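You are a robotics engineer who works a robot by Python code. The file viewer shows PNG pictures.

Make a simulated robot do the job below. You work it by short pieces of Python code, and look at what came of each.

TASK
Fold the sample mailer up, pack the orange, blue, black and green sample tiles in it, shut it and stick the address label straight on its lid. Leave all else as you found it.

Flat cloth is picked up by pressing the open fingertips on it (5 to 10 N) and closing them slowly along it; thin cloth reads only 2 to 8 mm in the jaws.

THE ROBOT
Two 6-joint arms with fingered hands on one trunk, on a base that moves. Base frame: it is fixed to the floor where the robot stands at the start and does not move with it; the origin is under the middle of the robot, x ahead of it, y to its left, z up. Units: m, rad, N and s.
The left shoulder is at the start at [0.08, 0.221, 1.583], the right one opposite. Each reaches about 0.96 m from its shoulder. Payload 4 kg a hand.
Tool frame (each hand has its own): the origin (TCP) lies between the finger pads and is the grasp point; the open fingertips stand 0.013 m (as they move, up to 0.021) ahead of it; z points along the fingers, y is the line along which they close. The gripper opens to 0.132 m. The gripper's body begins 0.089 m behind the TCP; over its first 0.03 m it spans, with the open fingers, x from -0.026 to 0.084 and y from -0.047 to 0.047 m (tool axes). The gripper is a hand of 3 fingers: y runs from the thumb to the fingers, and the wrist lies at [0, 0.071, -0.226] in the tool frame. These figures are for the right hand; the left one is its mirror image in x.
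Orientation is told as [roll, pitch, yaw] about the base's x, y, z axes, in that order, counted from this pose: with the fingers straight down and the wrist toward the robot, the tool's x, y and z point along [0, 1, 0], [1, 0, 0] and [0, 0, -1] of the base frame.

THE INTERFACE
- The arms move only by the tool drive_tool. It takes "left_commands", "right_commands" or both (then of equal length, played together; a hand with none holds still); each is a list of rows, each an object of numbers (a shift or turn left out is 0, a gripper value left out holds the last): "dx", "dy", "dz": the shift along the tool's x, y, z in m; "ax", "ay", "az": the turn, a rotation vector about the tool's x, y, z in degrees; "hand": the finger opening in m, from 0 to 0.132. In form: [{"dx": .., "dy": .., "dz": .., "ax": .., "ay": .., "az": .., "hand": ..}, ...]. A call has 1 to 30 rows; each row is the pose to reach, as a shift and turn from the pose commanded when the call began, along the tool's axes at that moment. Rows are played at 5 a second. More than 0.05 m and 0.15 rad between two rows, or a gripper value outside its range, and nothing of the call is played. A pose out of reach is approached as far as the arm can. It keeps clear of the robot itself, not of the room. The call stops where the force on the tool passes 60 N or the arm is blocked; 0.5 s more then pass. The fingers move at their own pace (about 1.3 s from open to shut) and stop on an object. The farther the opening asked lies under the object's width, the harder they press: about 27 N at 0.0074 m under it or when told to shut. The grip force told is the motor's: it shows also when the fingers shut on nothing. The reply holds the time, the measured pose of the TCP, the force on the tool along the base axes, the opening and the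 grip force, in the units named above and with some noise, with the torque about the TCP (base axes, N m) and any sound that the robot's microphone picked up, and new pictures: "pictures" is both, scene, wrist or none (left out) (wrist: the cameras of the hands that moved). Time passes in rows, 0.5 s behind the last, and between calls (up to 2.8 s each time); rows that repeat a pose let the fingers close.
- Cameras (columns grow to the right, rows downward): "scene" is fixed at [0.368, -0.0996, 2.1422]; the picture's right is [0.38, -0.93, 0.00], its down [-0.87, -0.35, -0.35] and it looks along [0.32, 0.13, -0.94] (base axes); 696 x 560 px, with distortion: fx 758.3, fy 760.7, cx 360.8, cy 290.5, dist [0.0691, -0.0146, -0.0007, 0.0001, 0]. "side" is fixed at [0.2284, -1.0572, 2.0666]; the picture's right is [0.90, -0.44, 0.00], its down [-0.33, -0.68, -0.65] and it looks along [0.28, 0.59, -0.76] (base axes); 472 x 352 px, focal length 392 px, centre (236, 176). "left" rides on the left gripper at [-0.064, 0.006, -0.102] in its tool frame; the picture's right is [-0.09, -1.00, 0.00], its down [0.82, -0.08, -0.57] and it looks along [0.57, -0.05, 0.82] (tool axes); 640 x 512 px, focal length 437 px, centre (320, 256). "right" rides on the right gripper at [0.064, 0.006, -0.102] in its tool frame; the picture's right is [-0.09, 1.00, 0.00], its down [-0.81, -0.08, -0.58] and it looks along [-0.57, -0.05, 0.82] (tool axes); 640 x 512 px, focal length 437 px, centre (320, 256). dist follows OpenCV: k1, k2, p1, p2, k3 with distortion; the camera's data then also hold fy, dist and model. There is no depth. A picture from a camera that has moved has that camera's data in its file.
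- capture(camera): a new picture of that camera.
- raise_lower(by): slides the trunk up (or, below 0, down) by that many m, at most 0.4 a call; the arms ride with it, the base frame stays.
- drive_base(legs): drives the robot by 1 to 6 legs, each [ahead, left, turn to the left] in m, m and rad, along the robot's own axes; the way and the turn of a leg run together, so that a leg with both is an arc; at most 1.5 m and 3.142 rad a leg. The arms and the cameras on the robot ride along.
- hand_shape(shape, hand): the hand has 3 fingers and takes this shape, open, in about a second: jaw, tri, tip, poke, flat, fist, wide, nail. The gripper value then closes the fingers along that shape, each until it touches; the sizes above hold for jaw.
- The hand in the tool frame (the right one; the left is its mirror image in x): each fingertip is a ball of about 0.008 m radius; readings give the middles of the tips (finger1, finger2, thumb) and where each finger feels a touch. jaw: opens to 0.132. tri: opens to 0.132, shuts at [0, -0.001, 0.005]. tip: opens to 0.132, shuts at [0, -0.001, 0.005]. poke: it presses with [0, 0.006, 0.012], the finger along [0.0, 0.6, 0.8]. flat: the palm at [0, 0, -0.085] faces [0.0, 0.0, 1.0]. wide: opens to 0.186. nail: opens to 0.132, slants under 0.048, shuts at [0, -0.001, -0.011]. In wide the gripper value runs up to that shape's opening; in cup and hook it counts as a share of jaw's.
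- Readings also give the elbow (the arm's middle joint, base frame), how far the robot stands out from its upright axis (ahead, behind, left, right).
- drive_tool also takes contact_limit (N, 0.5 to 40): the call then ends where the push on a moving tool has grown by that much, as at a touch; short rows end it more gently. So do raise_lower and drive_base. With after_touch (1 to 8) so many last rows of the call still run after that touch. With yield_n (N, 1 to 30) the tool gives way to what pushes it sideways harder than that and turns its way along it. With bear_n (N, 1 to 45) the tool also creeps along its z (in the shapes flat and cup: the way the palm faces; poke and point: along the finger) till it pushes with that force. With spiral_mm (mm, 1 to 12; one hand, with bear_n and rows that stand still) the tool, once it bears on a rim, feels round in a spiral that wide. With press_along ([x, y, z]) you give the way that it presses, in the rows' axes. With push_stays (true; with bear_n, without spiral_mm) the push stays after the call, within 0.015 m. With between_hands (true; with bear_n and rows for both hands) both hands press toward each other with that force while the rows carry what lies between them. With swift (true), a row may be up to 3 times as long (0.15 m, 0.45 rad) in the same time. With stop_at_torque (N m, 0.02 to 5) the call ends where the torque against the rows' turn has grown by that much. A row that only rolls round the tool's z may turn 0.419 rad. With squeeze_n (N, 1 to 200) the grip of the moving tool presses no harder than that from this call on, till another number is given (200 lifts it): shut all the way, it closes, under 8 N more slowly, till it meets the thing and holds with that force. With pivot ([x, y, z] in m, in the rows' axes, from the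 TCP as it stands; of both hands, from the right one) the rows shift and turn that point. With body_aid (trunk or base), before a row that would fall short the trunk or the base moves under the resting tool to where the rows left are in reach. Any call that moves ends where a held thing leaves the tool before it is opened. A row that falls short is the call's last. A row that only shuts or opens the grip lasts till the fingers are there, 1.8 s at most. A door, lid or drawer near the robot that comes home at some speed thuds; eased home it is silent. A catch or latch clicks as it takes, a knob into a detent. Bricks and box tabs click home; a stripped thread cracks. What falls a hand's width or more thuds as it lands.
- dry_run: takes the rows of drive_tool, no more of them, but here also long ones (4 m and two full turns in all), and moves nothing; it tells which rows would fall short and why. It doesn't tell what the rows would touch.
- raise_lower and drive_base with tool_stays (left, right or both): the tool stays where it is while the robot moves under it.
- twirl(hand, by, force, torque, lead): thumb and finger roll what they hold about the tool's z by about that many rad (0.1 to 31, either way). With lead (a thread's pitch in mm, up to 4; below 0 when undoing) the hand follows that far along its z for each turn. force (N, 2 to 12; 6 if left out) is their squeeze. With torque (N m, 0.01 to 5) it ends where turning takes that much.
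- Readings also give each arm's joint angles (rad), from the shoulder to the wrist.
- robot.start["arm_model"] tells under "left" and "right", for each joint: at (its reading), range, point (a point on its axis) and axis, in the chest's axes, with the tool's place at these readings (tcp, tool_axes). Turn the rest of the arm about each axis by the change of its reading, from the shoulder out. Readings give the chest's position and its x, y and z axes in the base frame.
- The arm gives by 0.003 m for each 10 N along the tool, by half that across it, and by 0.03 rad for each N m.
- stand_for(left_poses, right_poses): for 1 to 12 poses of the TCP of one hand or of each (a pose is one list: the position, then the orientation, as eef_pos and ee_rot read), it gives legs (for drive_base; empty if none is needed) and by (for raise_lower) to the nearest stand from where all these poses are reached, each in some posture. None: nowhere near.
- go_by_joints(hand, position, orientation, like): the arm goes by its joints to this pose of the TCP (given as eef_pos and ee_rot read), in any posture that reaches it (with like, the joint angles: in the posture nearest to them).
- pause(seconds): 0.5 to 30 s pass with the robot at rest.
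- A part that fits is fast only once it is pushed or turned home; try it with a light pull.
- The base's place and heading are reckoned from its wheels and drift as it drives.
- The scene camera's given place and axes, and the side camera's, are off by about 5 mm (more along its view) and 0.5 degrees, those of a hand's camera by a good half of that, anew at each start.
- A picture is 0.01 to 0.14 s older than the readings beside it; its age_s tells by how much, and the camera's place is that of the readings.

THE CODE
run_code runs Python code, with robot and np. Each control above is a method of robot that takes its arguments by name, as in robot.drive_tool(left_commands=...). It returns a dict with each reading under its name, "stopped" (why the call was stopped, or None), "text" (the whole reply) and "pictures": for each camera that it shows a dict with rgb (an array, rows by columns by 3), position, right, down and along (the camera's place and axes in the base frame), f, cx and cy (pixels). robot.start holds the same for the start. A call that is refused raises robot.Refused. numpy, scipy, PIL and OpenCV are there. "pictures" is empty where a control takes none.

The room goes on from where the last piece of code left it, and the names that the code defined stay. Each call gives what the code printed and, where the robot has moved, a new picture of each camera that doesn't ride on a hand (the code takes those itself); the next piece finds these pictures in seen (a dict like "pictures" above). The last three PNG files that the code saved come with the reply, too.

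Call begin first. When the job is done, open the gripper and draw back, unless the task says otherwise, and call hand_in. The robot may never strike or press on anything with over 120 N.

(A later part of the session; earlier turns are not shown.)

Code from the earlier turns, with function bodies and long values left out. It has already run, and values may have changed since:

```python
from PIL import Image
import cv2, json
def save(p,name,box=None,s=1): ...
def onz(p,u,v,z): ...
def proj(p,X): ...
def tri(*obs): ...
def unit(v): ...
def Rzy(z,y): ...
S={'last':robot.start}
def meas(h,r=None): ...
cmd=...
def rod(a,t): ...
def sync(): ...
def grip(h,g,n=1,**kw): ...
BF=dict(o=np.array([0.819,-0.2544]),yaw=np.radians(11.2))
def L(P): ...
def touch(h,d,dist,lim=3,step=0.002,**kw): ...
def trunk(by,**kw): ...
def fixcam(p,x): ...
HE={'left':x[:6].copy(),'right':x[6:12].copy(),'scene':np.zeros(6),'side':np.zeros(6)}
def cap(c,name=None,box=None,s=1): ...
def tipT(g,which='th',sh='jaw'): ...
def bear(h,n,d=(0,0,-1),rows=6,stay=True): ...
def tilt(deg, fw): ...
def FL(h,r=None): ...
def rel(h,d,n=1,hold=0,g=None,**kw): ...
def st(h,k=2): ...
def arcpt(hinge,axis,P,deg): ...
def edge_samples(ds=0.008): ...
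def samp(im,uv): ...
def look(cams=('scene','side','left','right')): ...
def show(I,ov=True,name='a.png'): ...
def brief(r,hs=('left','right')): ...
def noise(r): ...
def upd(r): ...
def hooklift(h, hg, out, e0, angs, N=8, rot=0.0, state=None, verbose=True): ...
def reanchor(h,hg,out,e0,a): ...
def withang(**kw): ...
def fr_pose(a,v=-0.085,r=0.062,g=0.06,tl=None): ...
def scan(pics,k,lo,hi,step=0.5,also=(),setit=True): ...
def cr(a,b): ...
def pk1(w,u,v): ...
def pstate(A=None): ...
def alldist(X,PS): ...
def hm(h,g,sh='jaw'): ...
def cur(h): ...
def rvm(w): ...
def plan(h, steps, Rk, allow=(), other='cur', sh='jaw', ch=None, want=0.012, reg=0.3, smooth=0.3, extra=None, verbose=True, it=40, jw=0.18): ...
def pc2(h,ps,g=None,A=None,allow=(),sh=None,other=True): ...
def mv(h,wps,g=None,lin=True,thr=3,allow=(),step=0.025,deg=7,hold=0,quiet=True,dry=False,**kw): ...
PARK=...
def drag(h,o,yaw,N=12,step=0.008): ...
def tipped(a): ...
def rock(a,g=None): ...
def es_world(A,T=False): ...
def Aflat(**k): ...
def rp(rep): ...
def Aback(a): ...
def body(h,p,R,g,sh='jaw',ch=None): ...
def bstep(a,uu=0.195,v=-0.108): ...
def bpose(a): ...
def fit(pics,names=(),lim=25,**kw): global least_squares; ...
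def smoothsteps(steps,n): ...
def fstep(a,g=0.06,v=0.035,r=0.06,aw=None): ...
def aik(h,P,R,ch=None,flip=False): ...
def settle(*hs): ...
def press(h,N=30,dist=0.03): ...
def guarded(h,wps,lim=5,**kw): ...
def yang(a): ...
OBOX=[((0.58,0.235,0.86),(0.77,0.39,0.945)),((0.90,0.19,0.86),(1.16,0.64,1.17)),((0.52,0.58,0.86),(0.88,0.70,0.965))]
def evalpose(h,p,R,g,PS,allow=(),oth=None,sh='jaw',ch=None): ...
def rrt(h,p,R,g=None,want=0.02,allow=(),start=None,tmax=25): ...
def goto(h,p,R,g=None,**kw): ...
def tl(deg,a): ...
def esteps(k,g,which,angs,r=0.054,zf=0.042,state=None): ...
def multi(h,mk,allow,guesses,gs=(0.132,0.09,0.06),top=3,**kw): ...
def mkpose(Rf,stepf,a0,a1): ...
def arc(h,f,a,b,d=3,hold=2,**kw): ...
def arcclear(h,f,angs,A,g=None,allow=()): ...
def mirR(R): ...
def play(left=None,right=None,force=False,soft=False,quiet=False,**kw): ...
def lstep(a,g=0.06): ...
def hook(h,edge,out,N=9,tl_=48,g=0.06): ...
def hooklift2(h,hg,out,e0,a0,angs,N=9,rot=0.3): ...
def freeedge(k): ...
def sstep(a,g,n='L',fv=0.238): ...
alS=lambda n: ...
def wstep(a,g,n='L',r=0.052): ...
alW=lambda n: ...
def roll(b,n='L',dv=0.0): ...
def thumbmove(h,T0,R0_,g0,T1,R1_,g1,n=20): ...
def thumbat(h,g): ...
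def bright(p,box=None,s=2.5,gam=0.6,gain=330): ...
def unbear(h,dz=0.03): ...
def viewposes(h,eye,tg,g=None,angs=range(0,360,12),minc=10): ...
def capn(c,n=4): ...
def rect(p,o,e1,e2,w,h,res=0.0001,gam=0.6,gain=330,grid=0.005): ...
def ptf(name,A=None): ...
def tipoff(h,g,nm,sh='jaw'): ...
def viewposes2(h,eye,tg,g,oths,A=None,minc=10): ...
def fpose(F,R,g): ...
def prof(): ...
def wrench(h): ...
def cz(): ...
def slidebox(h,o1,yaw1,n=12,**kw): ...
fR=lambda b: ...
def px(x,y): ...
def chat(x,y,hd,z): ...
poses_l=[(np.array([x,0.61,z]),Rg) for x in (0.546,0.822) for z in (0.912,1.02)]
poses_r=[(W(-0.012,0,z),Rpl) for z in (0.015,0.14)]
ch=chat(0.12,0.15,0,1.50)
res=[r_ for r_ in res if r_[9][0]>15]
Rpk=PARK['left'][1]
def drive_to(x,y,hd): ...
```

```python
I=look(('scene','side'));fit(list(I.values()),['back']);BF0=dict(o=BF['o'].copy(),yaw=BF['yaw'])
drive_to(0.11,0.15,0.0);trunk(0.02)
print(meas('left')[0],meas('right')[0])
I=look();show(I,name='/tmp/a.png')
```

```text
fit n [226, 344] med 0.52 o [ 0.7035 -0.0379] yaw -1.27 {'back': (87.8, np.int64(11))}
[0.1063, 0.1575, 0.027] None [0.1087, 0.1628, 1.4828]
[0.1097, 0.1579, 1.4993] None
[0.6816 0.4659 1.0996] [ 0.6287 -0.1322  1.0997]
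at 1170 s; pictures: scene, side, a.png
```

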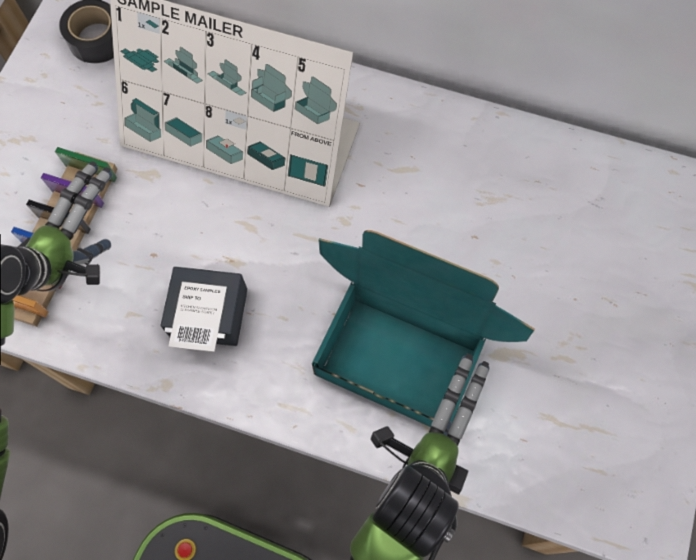

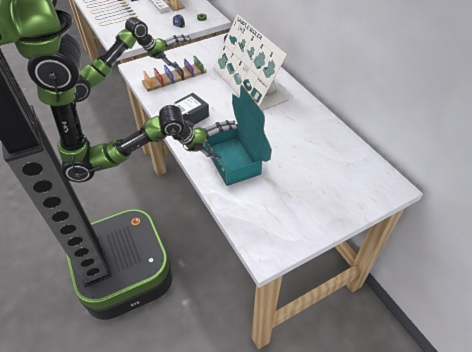

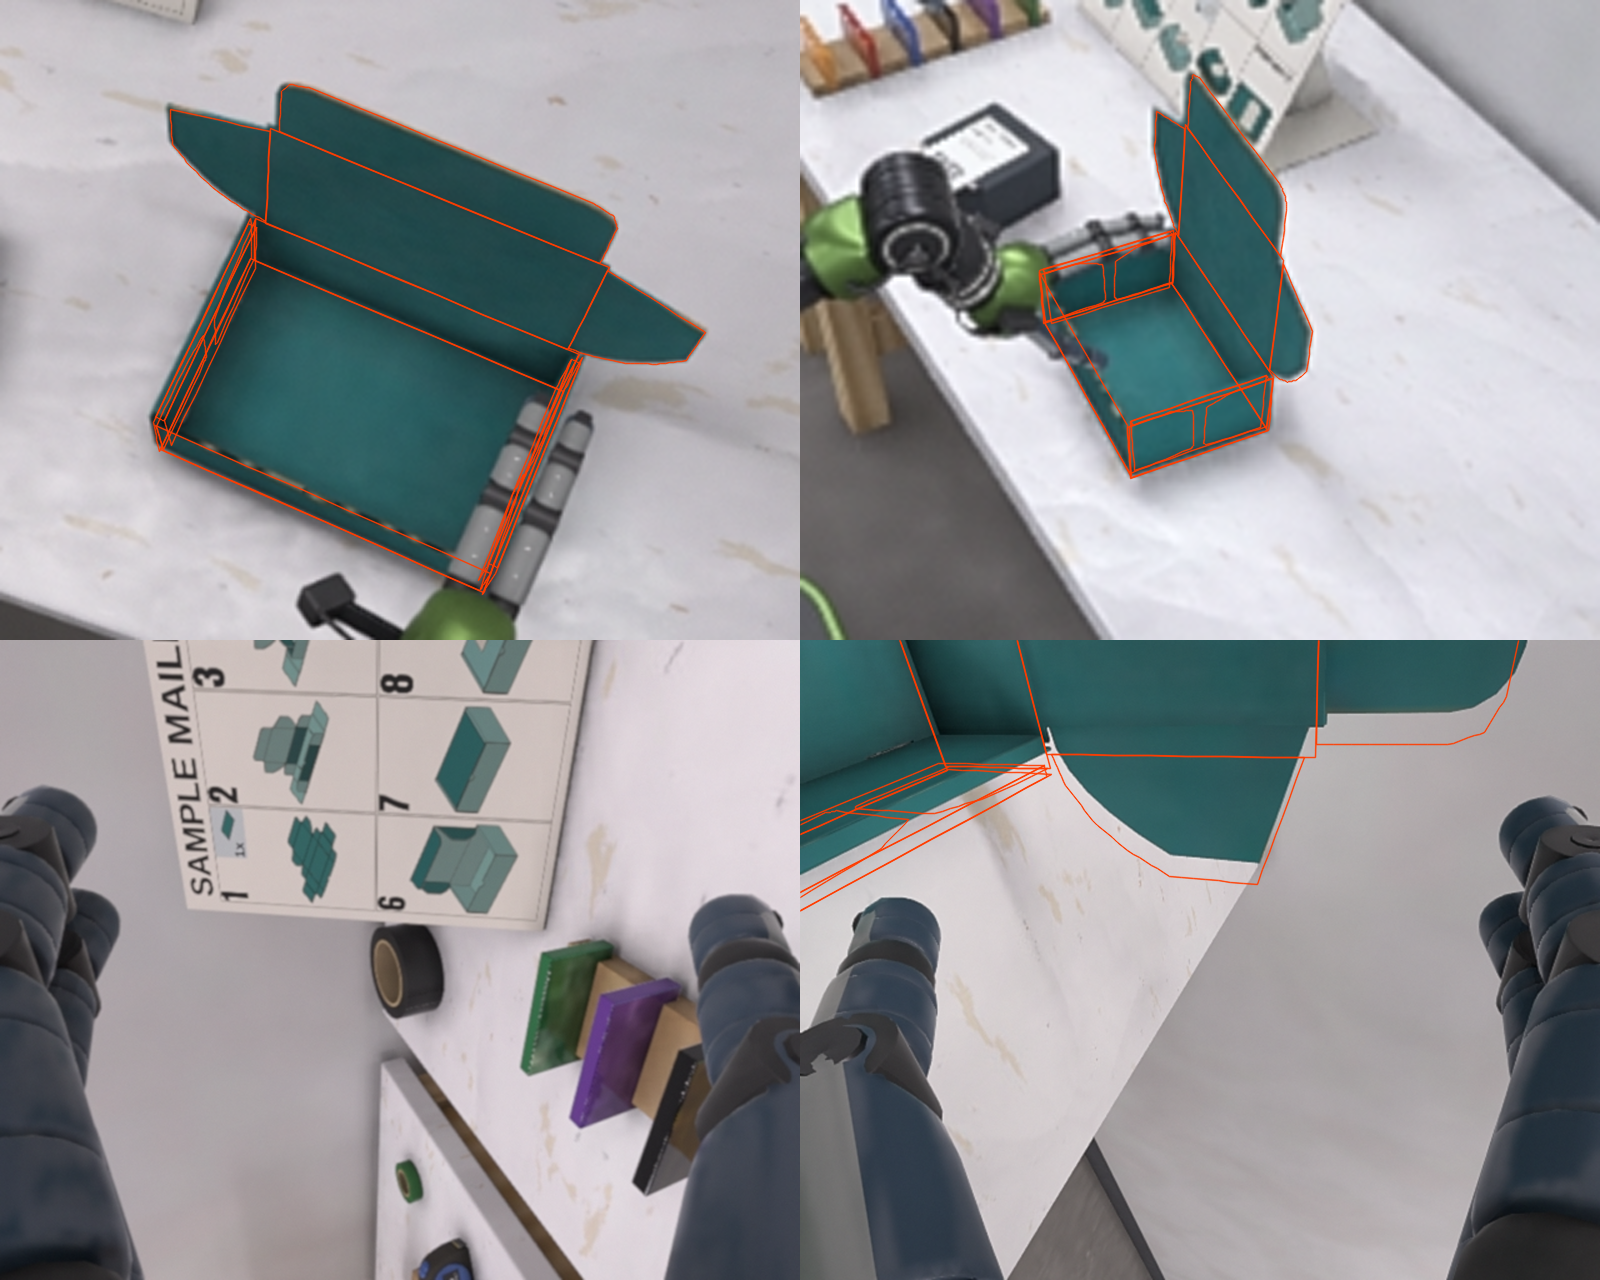

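```python
BF['o']=BF['o']+[0,0.012]
def peek(h,eye,tg,g=0.132,minc=25):
    vp=viewposes(h,eye,tg,g,minc=minc);c,p,R,w=vp[0];goto(h,p,R,g);return cap(h)
P1=peek('right',(-0.25,-0.06,0.26),(0.03,0,0.10))
P2=peek('right',(-0.16,-0.27,0.24),(0.03,0,0.10))
P3=peek('left',(-0.2,0.22,0.26),(0.03,0,0.10))
fit([P1,P2,P3],['back']);fit([P1,P2,P3],['back'],search=(0.004,0.003))
show(dict(a=P1,b=P2,c=P3),name='/tmp/a.png')
```

```text
fit n [149, 127, 158] med 1.0 o [ 0.7049 -0.0196] yaw -0.97 {'back': (88.7, np.int64(0))}
fit n [149, 127, 159] med 1.0 o [ 0.7049 -0.0196] yaw -0.98 {'back': (88.7, np.int64(0))}
at 1184 s; pictures: scene, side, a.png
```

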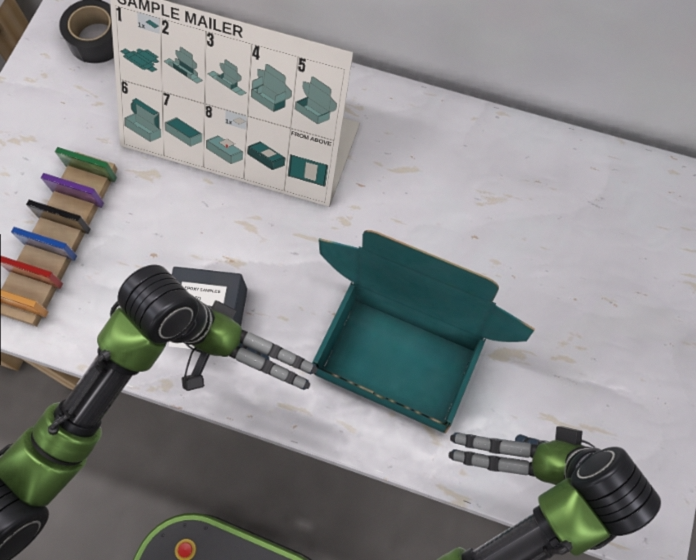

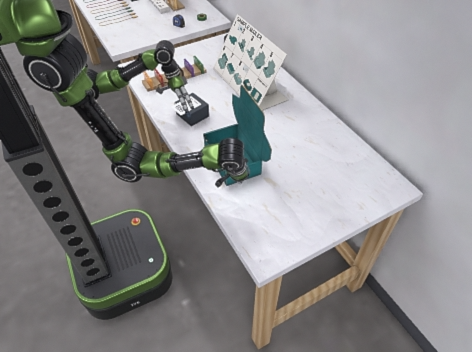

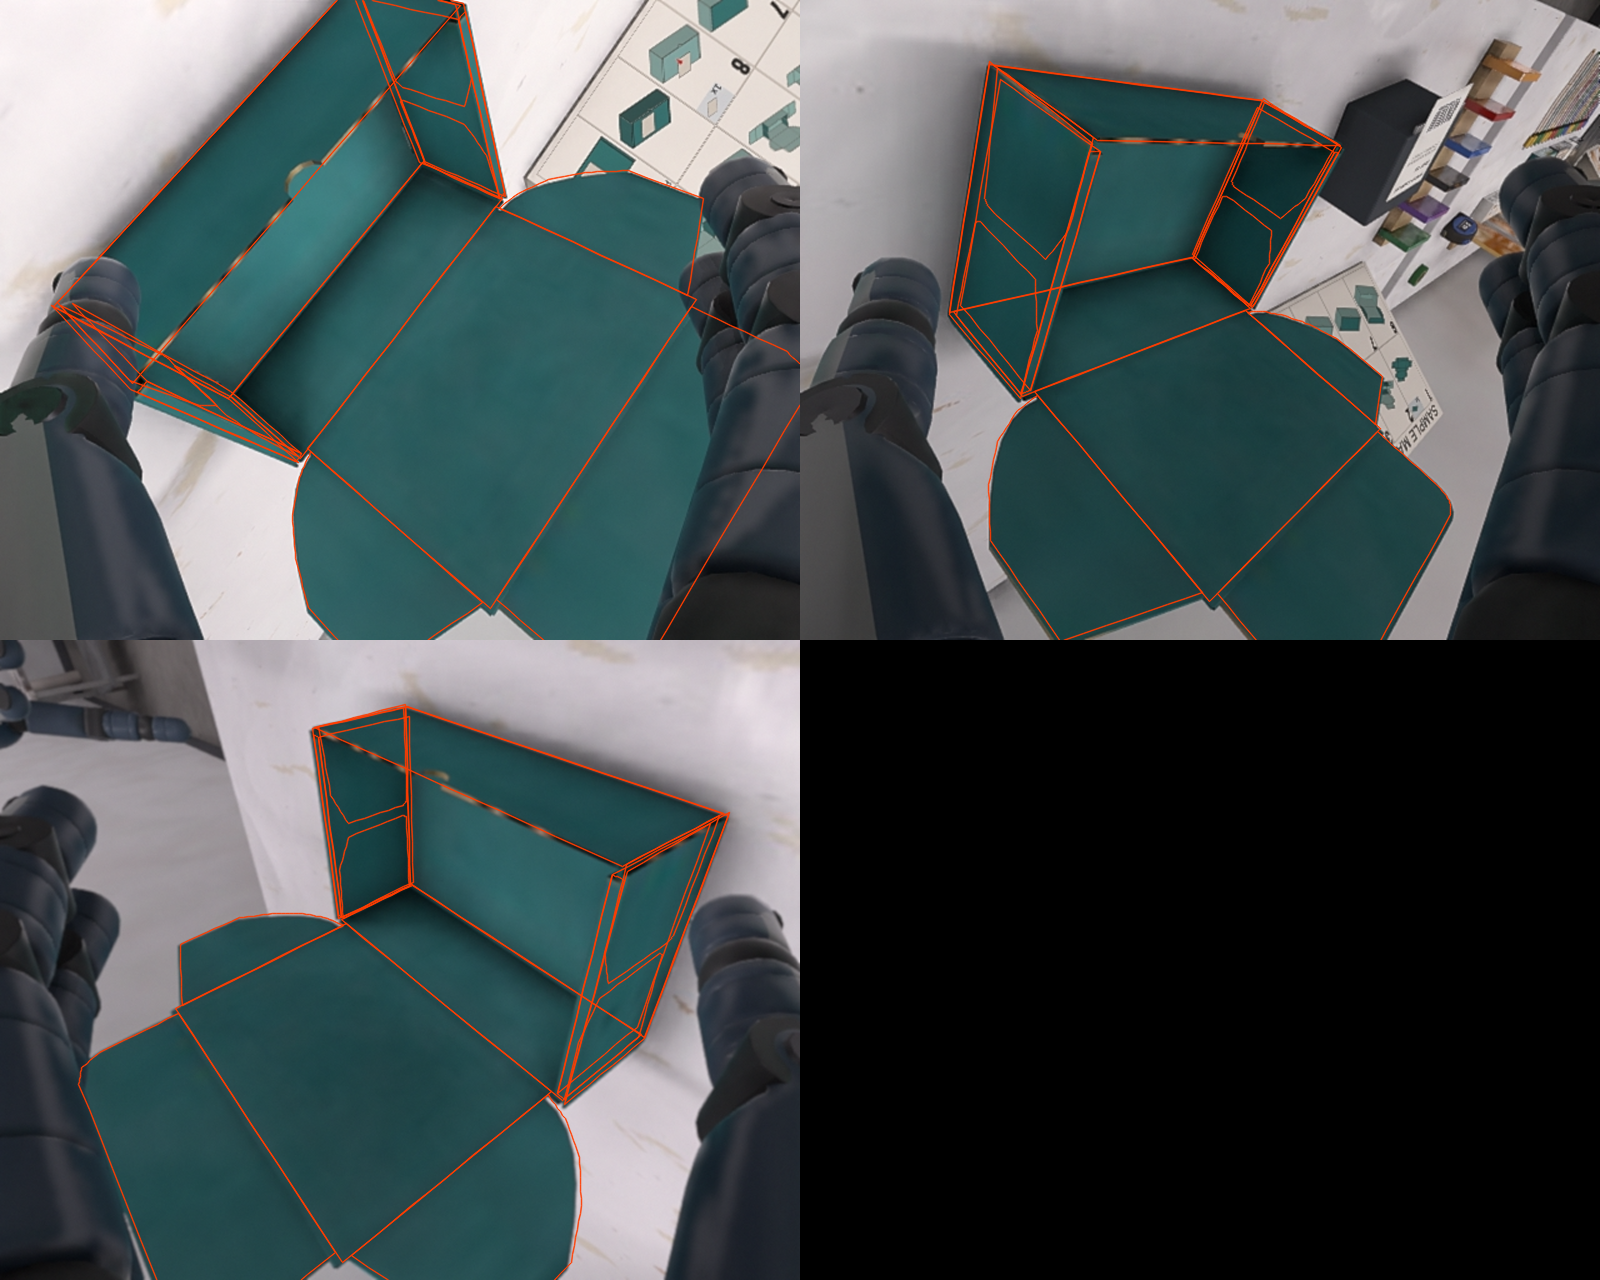

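```python
ODO=dict(Q=np.eye(3),t=np.zeros(3))
def setodo(B0,B1):
    Q=rod([0,0,1],B1['yaw']-B0['yaw']);t=np.r_[B1['o'],0]-Q@np.r_[B0['o'],0]
    ODO['t']=Q@ODO['t']+t;ODO['Q']=Q@ODO['Q']
    for i,(lo,hi) in enumerate(OBOX):
        c=(np.array(lo)+hi)/2;d=Q@c+t-c;OBOX[i]=(tuple(np.array(lo)+d),tuple(np.array(hi)+d))
def cap(c,name=None,box=None,s=1):
    p=fixcam(robot.capture(camera=c)['pictures'][c],HE[c])
    if c in('scene','side'):
        p['position']=ODO['Q']@p['position']+ODO['t']
        for k in('right','down','along'): p[k]=ODO['Q']@p[k]
    if name: save(p,name,box,s)
    return p
OBOX[2]=((0.52,0.555,0.86),(0.85,0.675,0.935))
setodo(BF0,BF);print(ODO,OBOX)
T1=peek('left',L(np.array([0.60,0.47,1.13])),L(np.array([0.69,0.63,0.90])))
T2=peek('left',L(np.array([0.66,0.62,1.17])),L(np.array([0.69,0.63,0.90])))
save(T1,'/tmp/a.png',None,2);save(T2,'/tmp/b.png',None,2)
```

```text
{'Q': array([[ 1.    , -0.0051,  0.    ],
       [ 0.0051,  1.    ,  0.    ],
       [ 0.    ,  0.    ,  1.    ]]), 't': array([0.0012, 0.0147, 0.    ])} [((np.float64(0.5796278308344526), np.float64(0.2531496783752245), np.float64(0.86)), (np.float64(0.7696278308344526), np.float64(0.40814967837522453), np.float64(0.945))), ((np.float64(0.899102066104485), np.float64(0.20995340088658), np.float64(0.86)), (np.float64(1.1591020661044849), np.float64(0.6599534008865799), np.float64(1.17))), ((np.float64(0.5180895976968816), np.float64(0.573196614405927), np.float64(0.86)), (np.float64(0.8480895976968815), np.float64(0.693196614405927), np.float64(0.935)))]
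at 1195 s; pictures: scene, side, a.png, b.png
```

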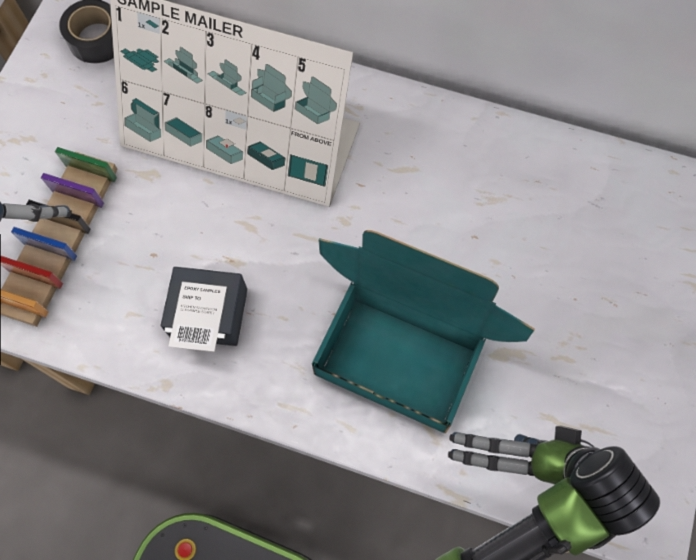

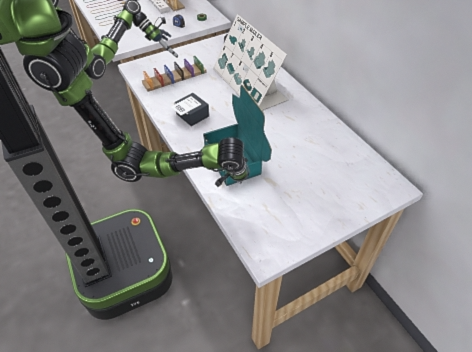

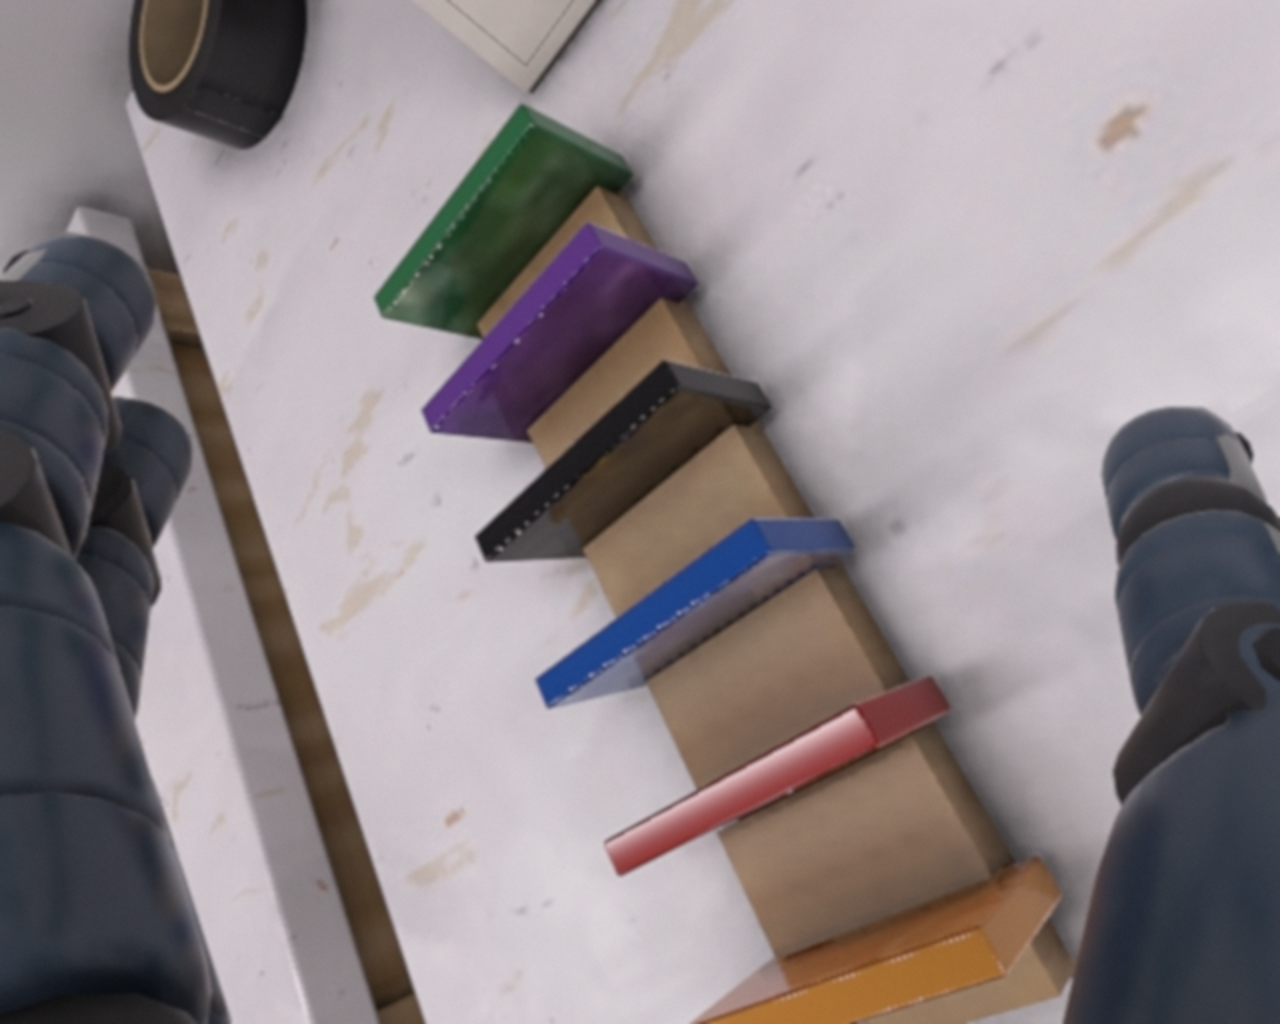

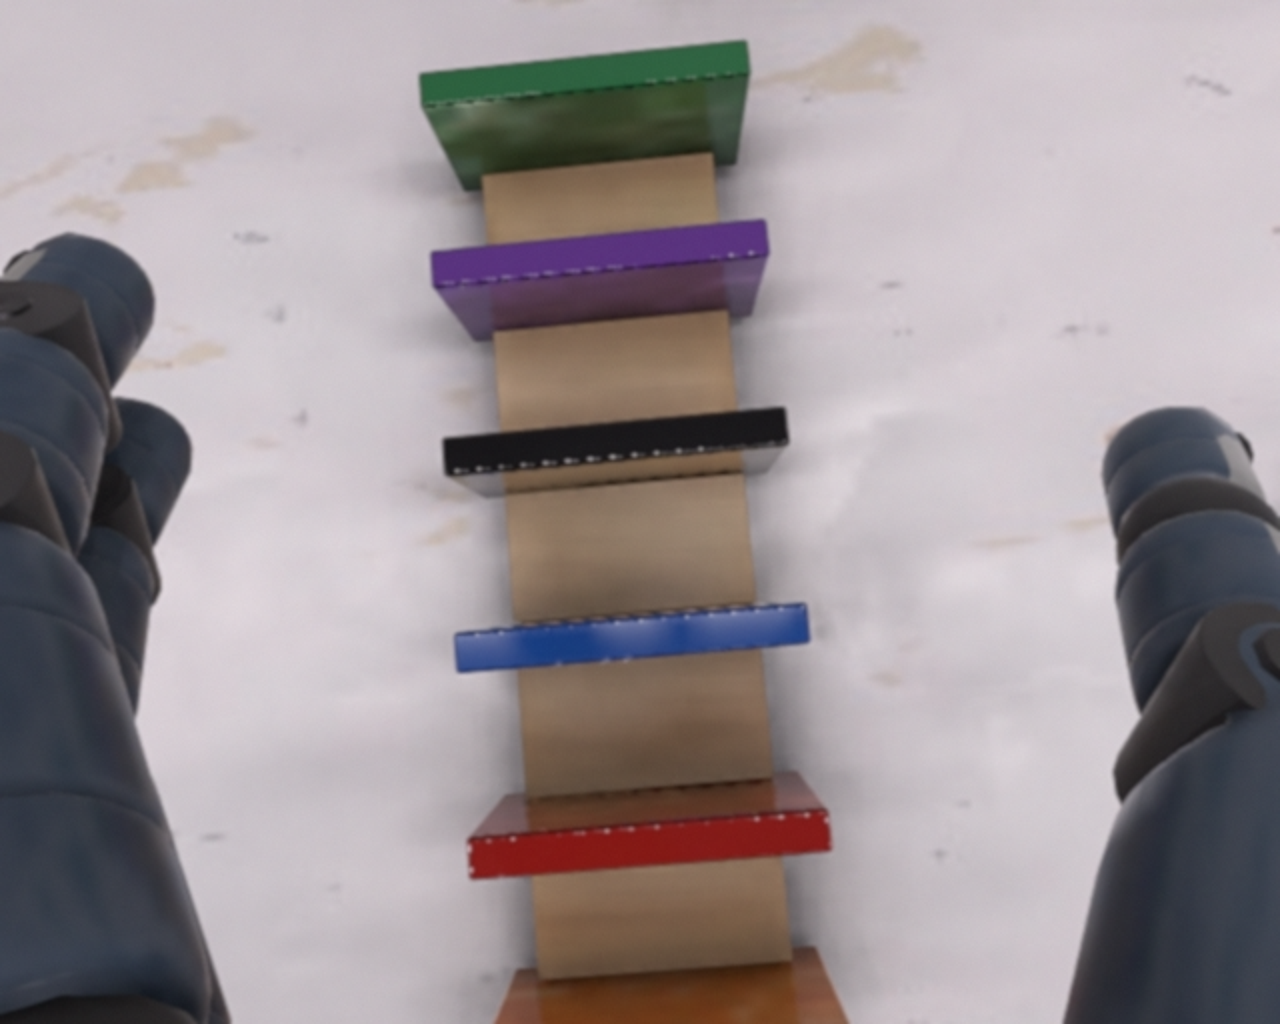

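```python
h2=lambda x,y:(x/2-0.25,y/2-0.25)
# corners: far-left, near-left, near-right, far-right
c1=dict(green=[(376,297),(384,316),(533,122),(523,105)],purple=[(423,410),(432,431),(600,243),(589,224)],black=[(476,537),(487,561),(677,386),(664,361)],blue=[(537,679),(550,707),(770,549),(753,519)],red=[(606,843),(620,875),(876,745),(856,708)])
c2=dict(green=[(420,75),(423,107),(749,73),(746,41)],purple=[(432,254),(434,287),(768,254),(765,220)],black=[(444,438),(446,474),(788,442),(785,407)],blue=[(455,633),(457,671),(809,642),(806,603)],red=[(469,838),(471,878),(831,849),(828,810)])
TILE={}
for k in c1:
    X=[tri((T1,*h2(*a)),(T2,*h2(*b))) for a,b in zip(c1[k],c2[k])];P=np.array([x[0] for x in X]);TILE[k]=P.mean(0)
    e=(P[0]+P[1]-P[2]-P[3])/2
    print(k,P.mean(0).round(4),'w',np.linalg.norm(e).round(4),'t',np.linalg.norm(P[0]-P[1]).round(4),np.linalg.norm(P[3]-P[2]).round(4),'yaw',np.degrees(np.arctan2(-e[0],e[1])).round(1),[x[1] for x in X][:2])
print('bottom',tri((T1,*h2(695,287)),(T2,*h2(752,314))),tri((T1,*h2(932,678)),(T2,*h2(796,772))))
print('rack top',tri((T1,*h2(735,425)),(T2,*h2(744,476))),tri((T1,*h2(583,548)),(T2,*h2(506,495))))
print('orange',onz(T1,*h2(981,929),TILE['red'][2]),onz(T1,*h2(1005,973),TILE['red'][2]),'red',onz(T1,*h2(856,708),TILE['red'][2]),onz(T1,*h2(876,745),TILE['red'][2]))
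```

```text
green [0.8131 0.6446 0.9213] w 0.0968 t 0.0104 0.0096 yaw 4.7 [[0.0004, 0.0004], [0.0003, 0.0003]]
purple [0.7579 0.6399 0.9218] w 0.0967 t 0.0098 0.0097 yaw 5.0 [[0.0004, 0.0004], [0.0002, 0.0002]]
black [0.7031 0.6354 0.9221] w 0.0967 t 0.01 0.0098 yaw 4.8 [[0.0008, 0.0008], [0.0005, 0.0005]]
blue [0.6482 0.631  0.9214] w 0.0974 t 0.0103 0.0101 yaw 4.8 [[0.0006, 0.0006], [0.0004, 0.0004]]
red [0.5931 0.6263 0.922 ] w 0.0969 t 0.0103 0.01 yaw 4.8 [[0.0007, 0.0007], [0.0004, 0.0004]]
bottom (array([0.7555, 0.5916, 0.8715]), [0.001, 0.001]) (array([0.6018, 0.579 , 0.8677]), [0.0006, 0.0006])
rack top (array([0.6987, 0.5957, 0.8815]), [0.0002, 0.0002]) (array([0.6928, 0.6734, 0.8823]), [0.0004, 0.0004])
orange [0.5466 0.5738 0.922 ] [0.5368 0.5731 0.922 ] red [0.6014 0.5789 0.922 ] [0.5916 0.5782 0.922 ]
at 1195 s; pictures: none, as the robot has not moved
```

```python
nT=yang(4.8);TILE['orange']=TILE['red']-nT*0.055
HELD={'left':None,'right':None}
_hm0=hm if '_hm0' not in globals() else _hm0
def hm(h,g,sh='jaw'):
    M,nm=_hm0(h,g,sh)
    if HELD[h] is None: return M,nm
    E=HELD[h];n=len(M);return np.vstack([M,E]),np.r_[nm[:n],['held']*len(E),nm[n:]]
TL_L=np.array([[x,0,z,0.012] for x in(-0.04,-0.02,0,0.02,0.04) for z in(0.0,0.02,0.04)])
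TL_R=np.array([[x,y,0.01,0.012] for y in(-0.04,-0.02,0,0.02,0.04) for x in(-0.02,0,0.02)])
M,nm=hm('left',0.026);print([(str(n),m.round(3).tolist()) for n,m in zip(nm,M) if n[:2] in('th','f1')])
print(tipT(0.097),tipT(0.097,'f'),tipT(0.01),tipT(0.01,'f'))
Rg=Rzy([0,0,-1],-nT)
def gpose(k): return TILE[k]+[0,0,-0.009]-nT*0.0015
p=gpose('orange');goto('left',p+[0,0,0.05],Rg,0.026)
play(left=[(p+[0,0,0.03],Rg)]*2,quiet=True);P=cap('left','/tmp/a.png',None,1.5);print(meas('left')[0]-p)
print(proj(P,TILE['orange'])*1.5)
```

```text
[('th0', [0.0, -0.029, -0.088, 0.01]), ('th0', [0.0, -0.034, -0.077, 0.01]), ('th0', [0.0, -0.039, -0.067, 0.01]), ('th0', [0.0, -0.044, -0.056, 0.01]), ('th1', [0.0, -0.049, -0.045, 0.009]), ('th1', [0.0, -0.045, -0.038, 0.009]), ('th1', [0.0, -0.04, -0.03, 0.009]), ('th1', [0.0, -0.036, -0.022, 0.009]), ('th2', [0.0, -0.031, -0.015, 0.009]), ('th2', [0.0, -0.029, -0.01, 0.009]), ('th2', [0.0, -0.027, -0.005, 0.009]), ('th2', [0.0, -0.024, -0.001, 0.009]), ('thtip', [0.0, -0.022, 0.004, 0.008]), ('f10', [-0.012, 0.031, -0.091, 0.01]), ('f10', [-0.012, 0.035, -0.079, 0.01]), ('f10', [-0.012, 0.04, -0.068, 0.01]), ('f10', [-0.012, 0.044, -0.056, 0.01]), ('f11', [-0.012, 0.048, -0.044, 0.009]), ('f11', [-0.012, 0.046, -0.036, 0.009]), ('f11', [-0.012, 0.043, -0.027, 0.009]), ('f11', [-0.012, 0.041, -0.019, 0.009]), ('f12', [-0.012, 0.038, -0.011, 0.009]), ('f12', [-0.012, 0.034, -0.007, 0.009]), ('f12', [-0.012, 0.03, -0.003, 0.009]), ('f12', [-0.012, 0.025, 0.001, 0.009]), ('f1tip', [-0.012, 0.021, 0.005, 0.008])]
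[ 0.     -0.0575  0.004 ] [0.     0.0565 0.005 ] [ 0.     -0.0136  0.004 ] [0.    0.013 0.005]
[-0.0019 -0.001   0.0308]
[[496.6016 267.4833]]
at 1203 s; pictures: scene, side, a.png
```

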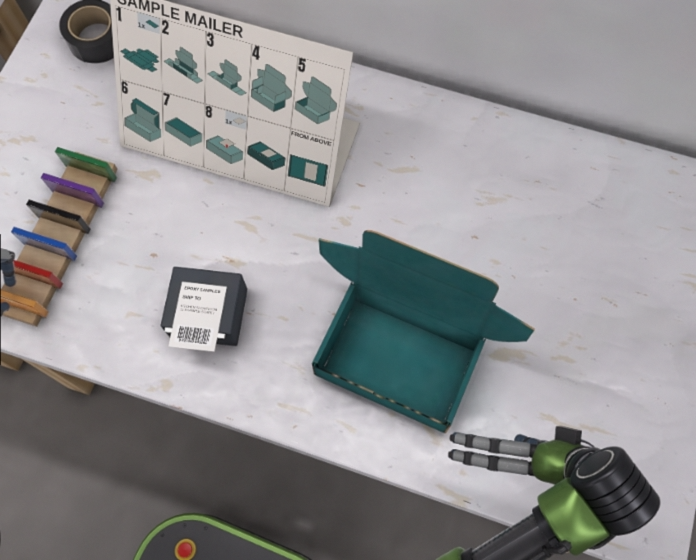

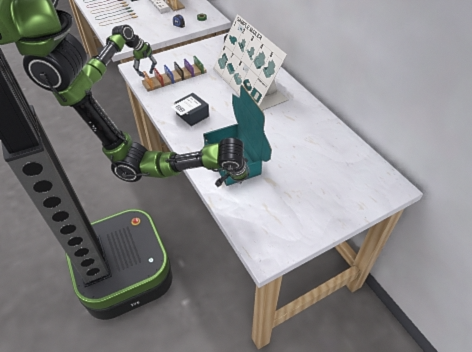

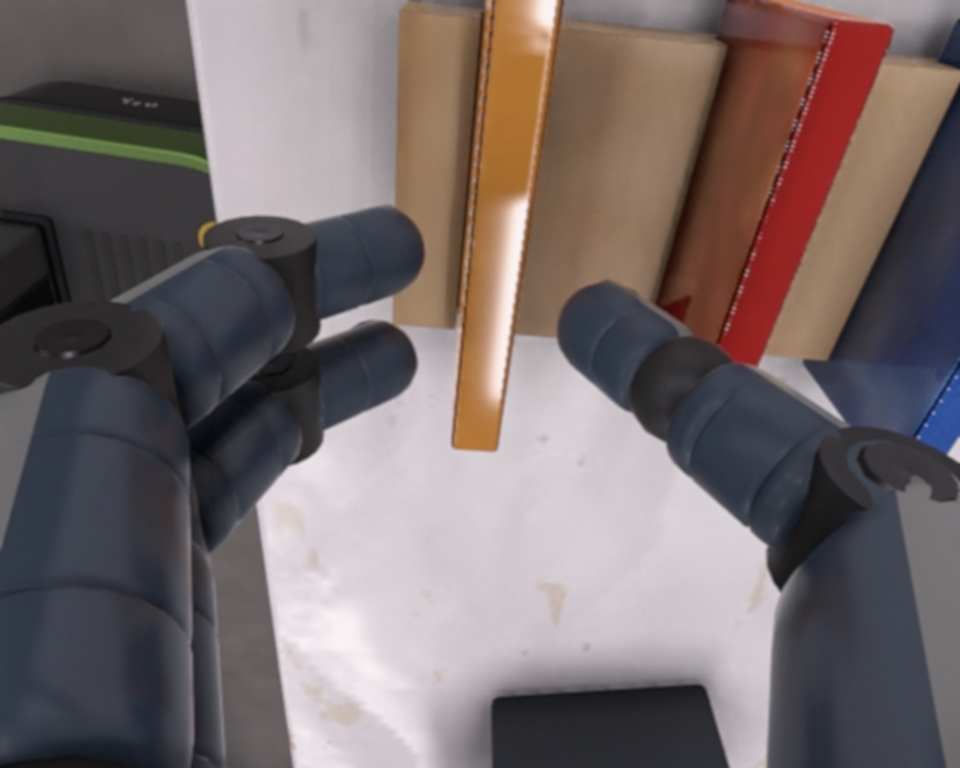

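```python
def gpose(k): return TILE[k]+[0,0,-0.007]-nT*0.0005
def pick(k):
    p=gpose(k);grip('left',0.021,2,quiet=True);settle('left')
    play(left=[(p+[0,0,0.028],Rg)]*3,quiet=True)
    for i in range(2):
        e=meas('left')[0]-(p+[0,0,0.028])
        if np.linalg.norm(e)<0.0012: break
        settle('left');play(left=[(p+[0,0,0.028],Rg)]*2,quiet=True)
    r=touch('left',[0,0,-1],0.028,lim=3,step=0.004,quiet=True)
    if r['stopped']: raise Exception('touched '+str(r['stopped']))
    r=grip('left',0.0,4,squeeze_n=13);print((meas('left')[0]-p).round(4),r['left_touch'])
    settle('left')
    r=touch('left',[0,0,1],0.03,lim=6,step=0.005,quiet=True)
    if r['stopped']: raise Exception('stuck '+str(r['stopped']))
    rel('left',[0,0,0.06],3,1);HELD['left']=TL_L
    print(wrench('left'),S['last']['left_finger_gap'],S['last']['left_grip_force'])
pick('orange')
cap('left','/tmp/a.png',None,1.5)
```

```text
left L [-0.1777  0.6381  0.0539] F [-0.2 -0.   0.2] gap 0.0087 g 12.9 q [ 0.67 -0.03  1.76  0.42 -1.16  2.48]
[ 0.0003 -0.0002 -0.0011] [[-0.0121, 0.0062, 0.0056], [0.0116, 0.0061, 0.0048], [0.0, -0.0054, 0.0035]]
(array([-0. ,  0.3, -0.8]), array([ 0.0202, -0.0097,  0.    ])) 0.0085 13.0
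at 1214 s; pictures: scene, side, a.png
```

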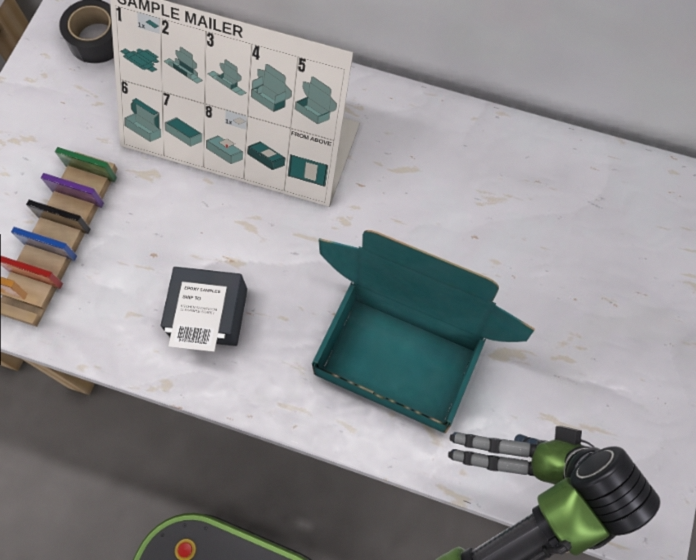

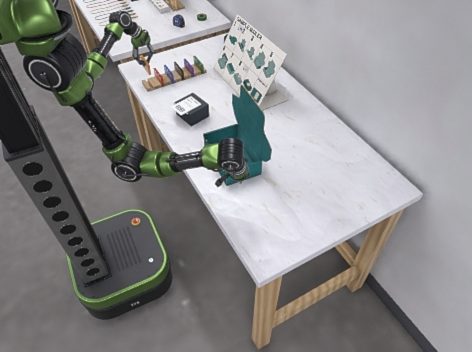

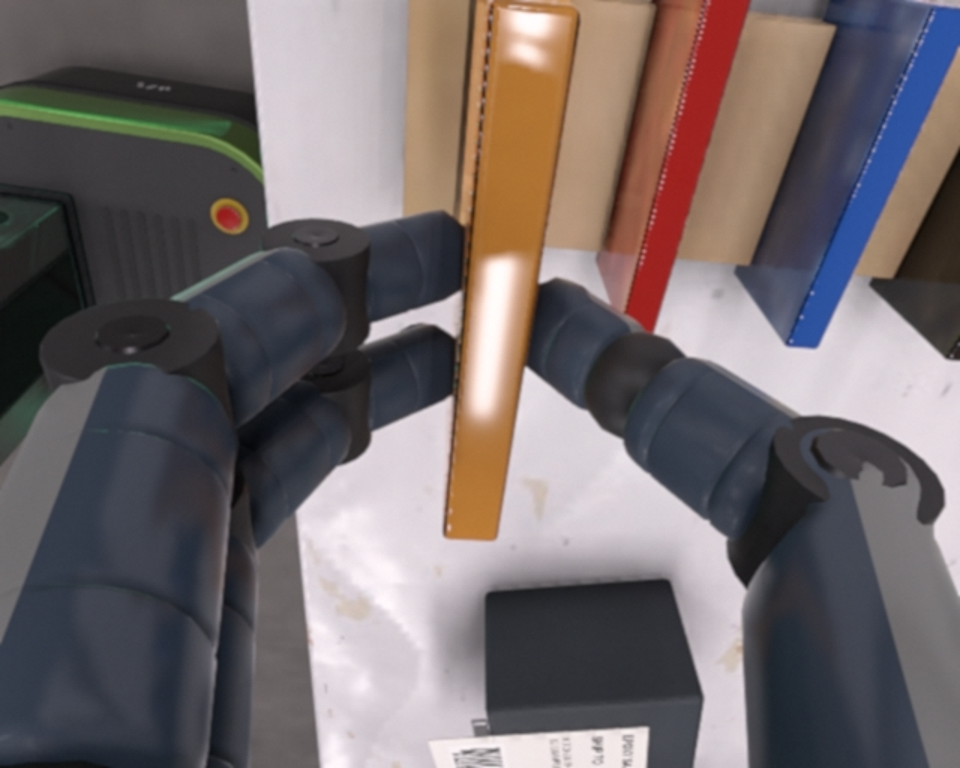

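```python
zl=yang(-25);Rl=Rzy(zl,[0,0,1]);cH=np.array([0.63,0.13,1.02]);pl=cH-zl*0.021;Rr=Rzy([0,0,-1],-Rl[:,0])
grip('left',0.0,1,quiet=True,squeeze_n=18)
goto('left',pl,Rl)
print(S['last']['left_touch'],S['last']['left_fingertips'])
goto('right',cH+[0,0,0.05],Rr,0.12)
Pr=cap('right');Pl=cap('left');
def tilebox(c,R): # R columns: width, normal, height
    return np.array([c+R@[a*0.0485,b*0.005,d*0.0285] for a in(-1,1) for b in(-1,1) for d in(-1,1)])
def drawbox(p,X,s=1.5):
    im=cv2.resize(np.ascontiguousarray(p['rgb']),None,fx=s,fy=s,interpolation=cv2.INTER_CUBIC);uv=(proj(p,X)+0.5)*s-0.5
    for i in range(8):
        for j in (1,2,4):
            if i&j==0: cv2.line(im,tuple(np.round(uv[i]).astype(int)),tuple(np.round(uv[i+j]).astype(int)),(255,0,255),1,cv2.LINE_AA)
    return im
pm,Rm=meas('left');X=tilebox(pm+Rm@[0,0,0.021],Rm)
Image.fromarray(np.hstack([drawbox(Pr,X),drawbox(Pl,X)])).save('/tmp/a.png')
```

```text
[[-0.0119, 0.0047, 0.0053], [0.0124, 0.0041, 0.0049], [0.0002, -0.007, 0.0045]] [[-0.0123, 0.0114, 0.0043], [0.0113, 0.0116, 0.004], [-0.0011, -0.0132, 0.0042]]
at 1242 s; pictures: scene, side, a.png
```

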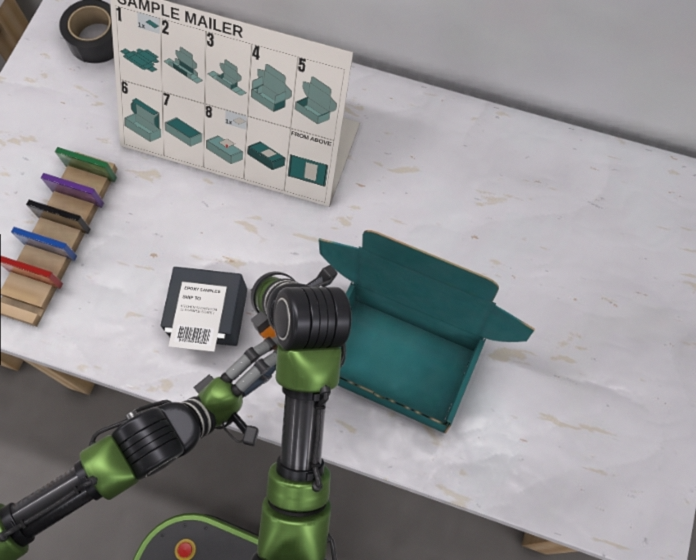

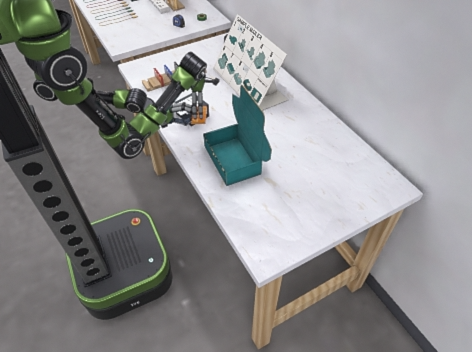

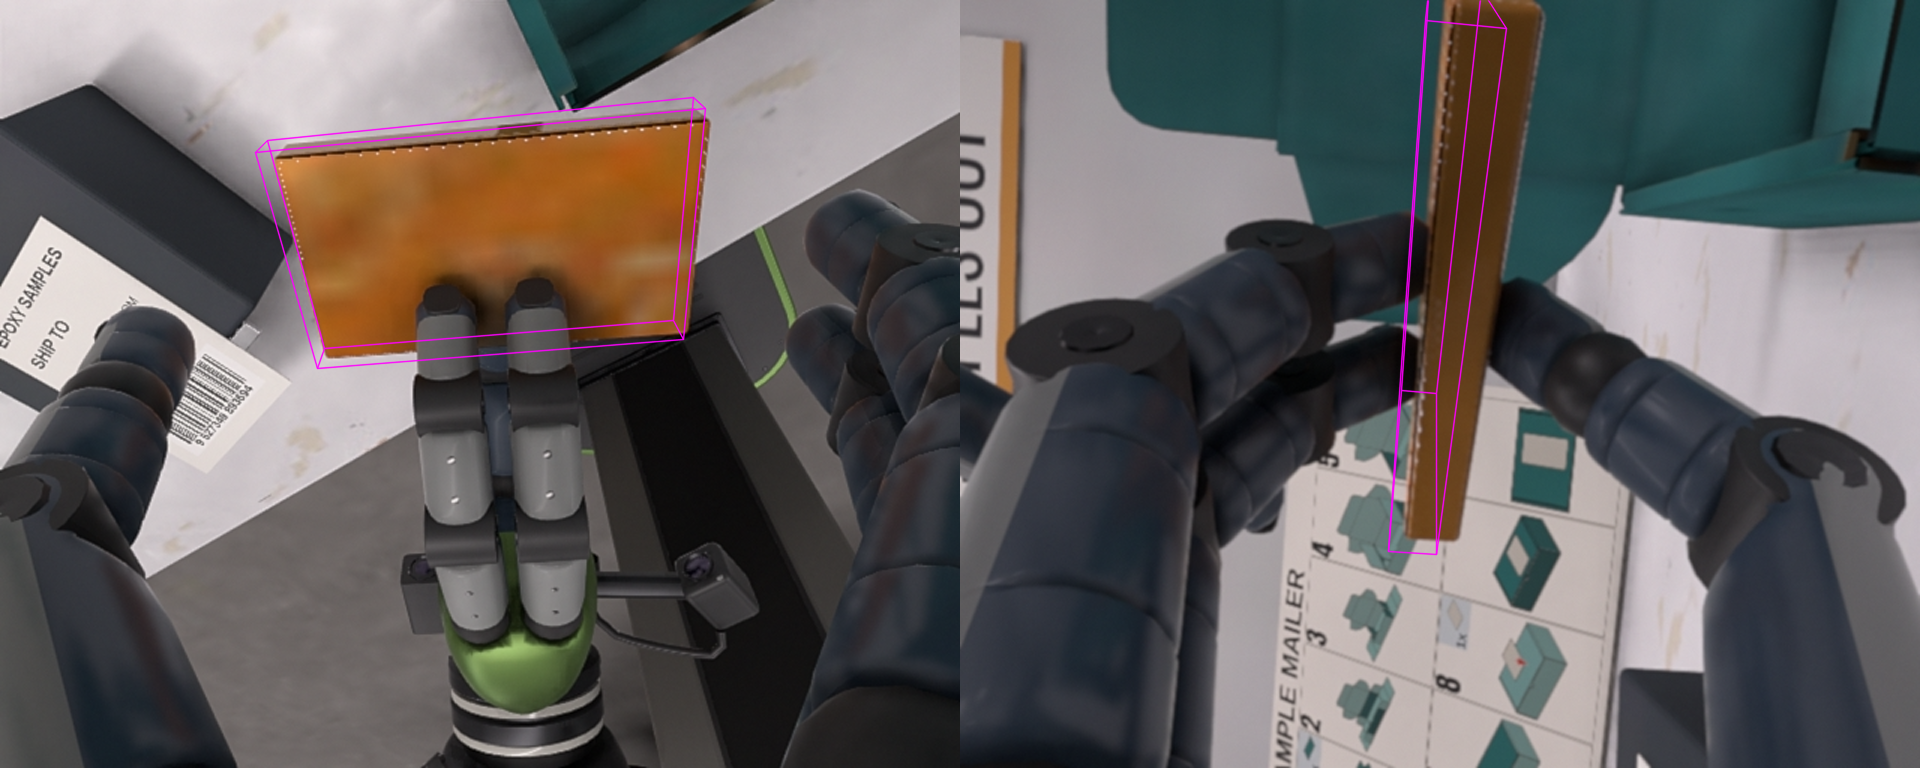

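```python
h15=lambda x,y:((x+0.5)/1.5-0.5,(y+0.5)/1.5-0.5)
cs=[h15(277,158),h15(710,121),h15(688,335),h15(326,357)]
for z in (1.018,1.021,1.024):
    Q=np.array([onz(Pr,*c,z) for c in cs]);print(z,np.linalg.norm(Q[0]-Q[1]).round(4),np.linalg.norm(Q[2]-Q[3]).round(4),np.linalg.norm(Q[1]-Q[2]).round(4),np.linalg.norm(Q[0]-Q[3]).round(4),Q.mean(0).round(4))
print(pm+Rm@[0,0,0.021],cH,Rm.round(3))
print((proj(Pl,np.array([pm+Rm@t for t in S['last']['left_touch']]))*1.5).round())
```

```text
1.018 0.0995 0.1008 0.0564 0.0552 [0.6241 0.1318 1.018 ]
1.021 0.0976 0.0988 0.0554 0.0541 [0.6253 0.1312 1.021 ]
1.024 0.0957 0.0969 0.0543 0.053 [0.6265 0.1306 1.024 ]
[0.6288 0.1324 1.022 ] [0.63 0.13 1.02] [[ 0.423 -0.002  0.906]
 [ 0.906  0.004 -0.423]
 [-0.003  1.     0.004]]
[[448. 254.]
 [443. 368.]
 [511. 328.]]
at 1242 s; pictures: none, as the robot has not moved
```

```python
cT=np.array([0.626,0.131,1.0177])
def take():
    p=cT+[0,0,0.0052]+Rr[:,1]*0.001
    play(right=[(p+[0,0,0.02],Rr)]*2,quiet=True);settle('right');play(right=[(p+[0,0,0.008],Rr),(p,Rr),(p,Rr)],quiet=True);settle('right')
    if np.linalg.norm(cmd['right'][0]-p)>0.001: play(right=[(p,Rr)]*2,quiet=True)
    r=grip('right',0.085,4,squeeze_n=12);print((meas('right')[0]-p).round(4),r['right_touch'],r['right_fingertips'],FL('left'))
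take()
Pr=cap('right');Pl=cap('left');Image.fromarray(np.hstack([cv2.resize(Pr['rgb'],None,fx=1.5,fy=1.5),cv2.resize(Pl['rgb'],None,fx=1.5,fy=1.5)])).save('/tmp/a.png')
```

```text
right L [-0.0828  0.1488  0.1643] F [ 0.2  0.  -0. ] gap 0.0969 g 12.0 q [-0.28  0.15  1.87  0.49 -1.51  2.42]
[-0.001   0.0005  0.0014] [[0.0117, 0.0496, 0.0057], [-0.011, 0.0502, 0.0047], [-0.0003, -0.05, 0.0038]] [[0.0113, 0.0562, 0.006], [-0.0125, 0.0558, 0.0051], [0.0001, -0.0561, 0.0043]] [-0.3 -0.1 -0.7]
at 1247 s; pictures: scene, side, a.png
```

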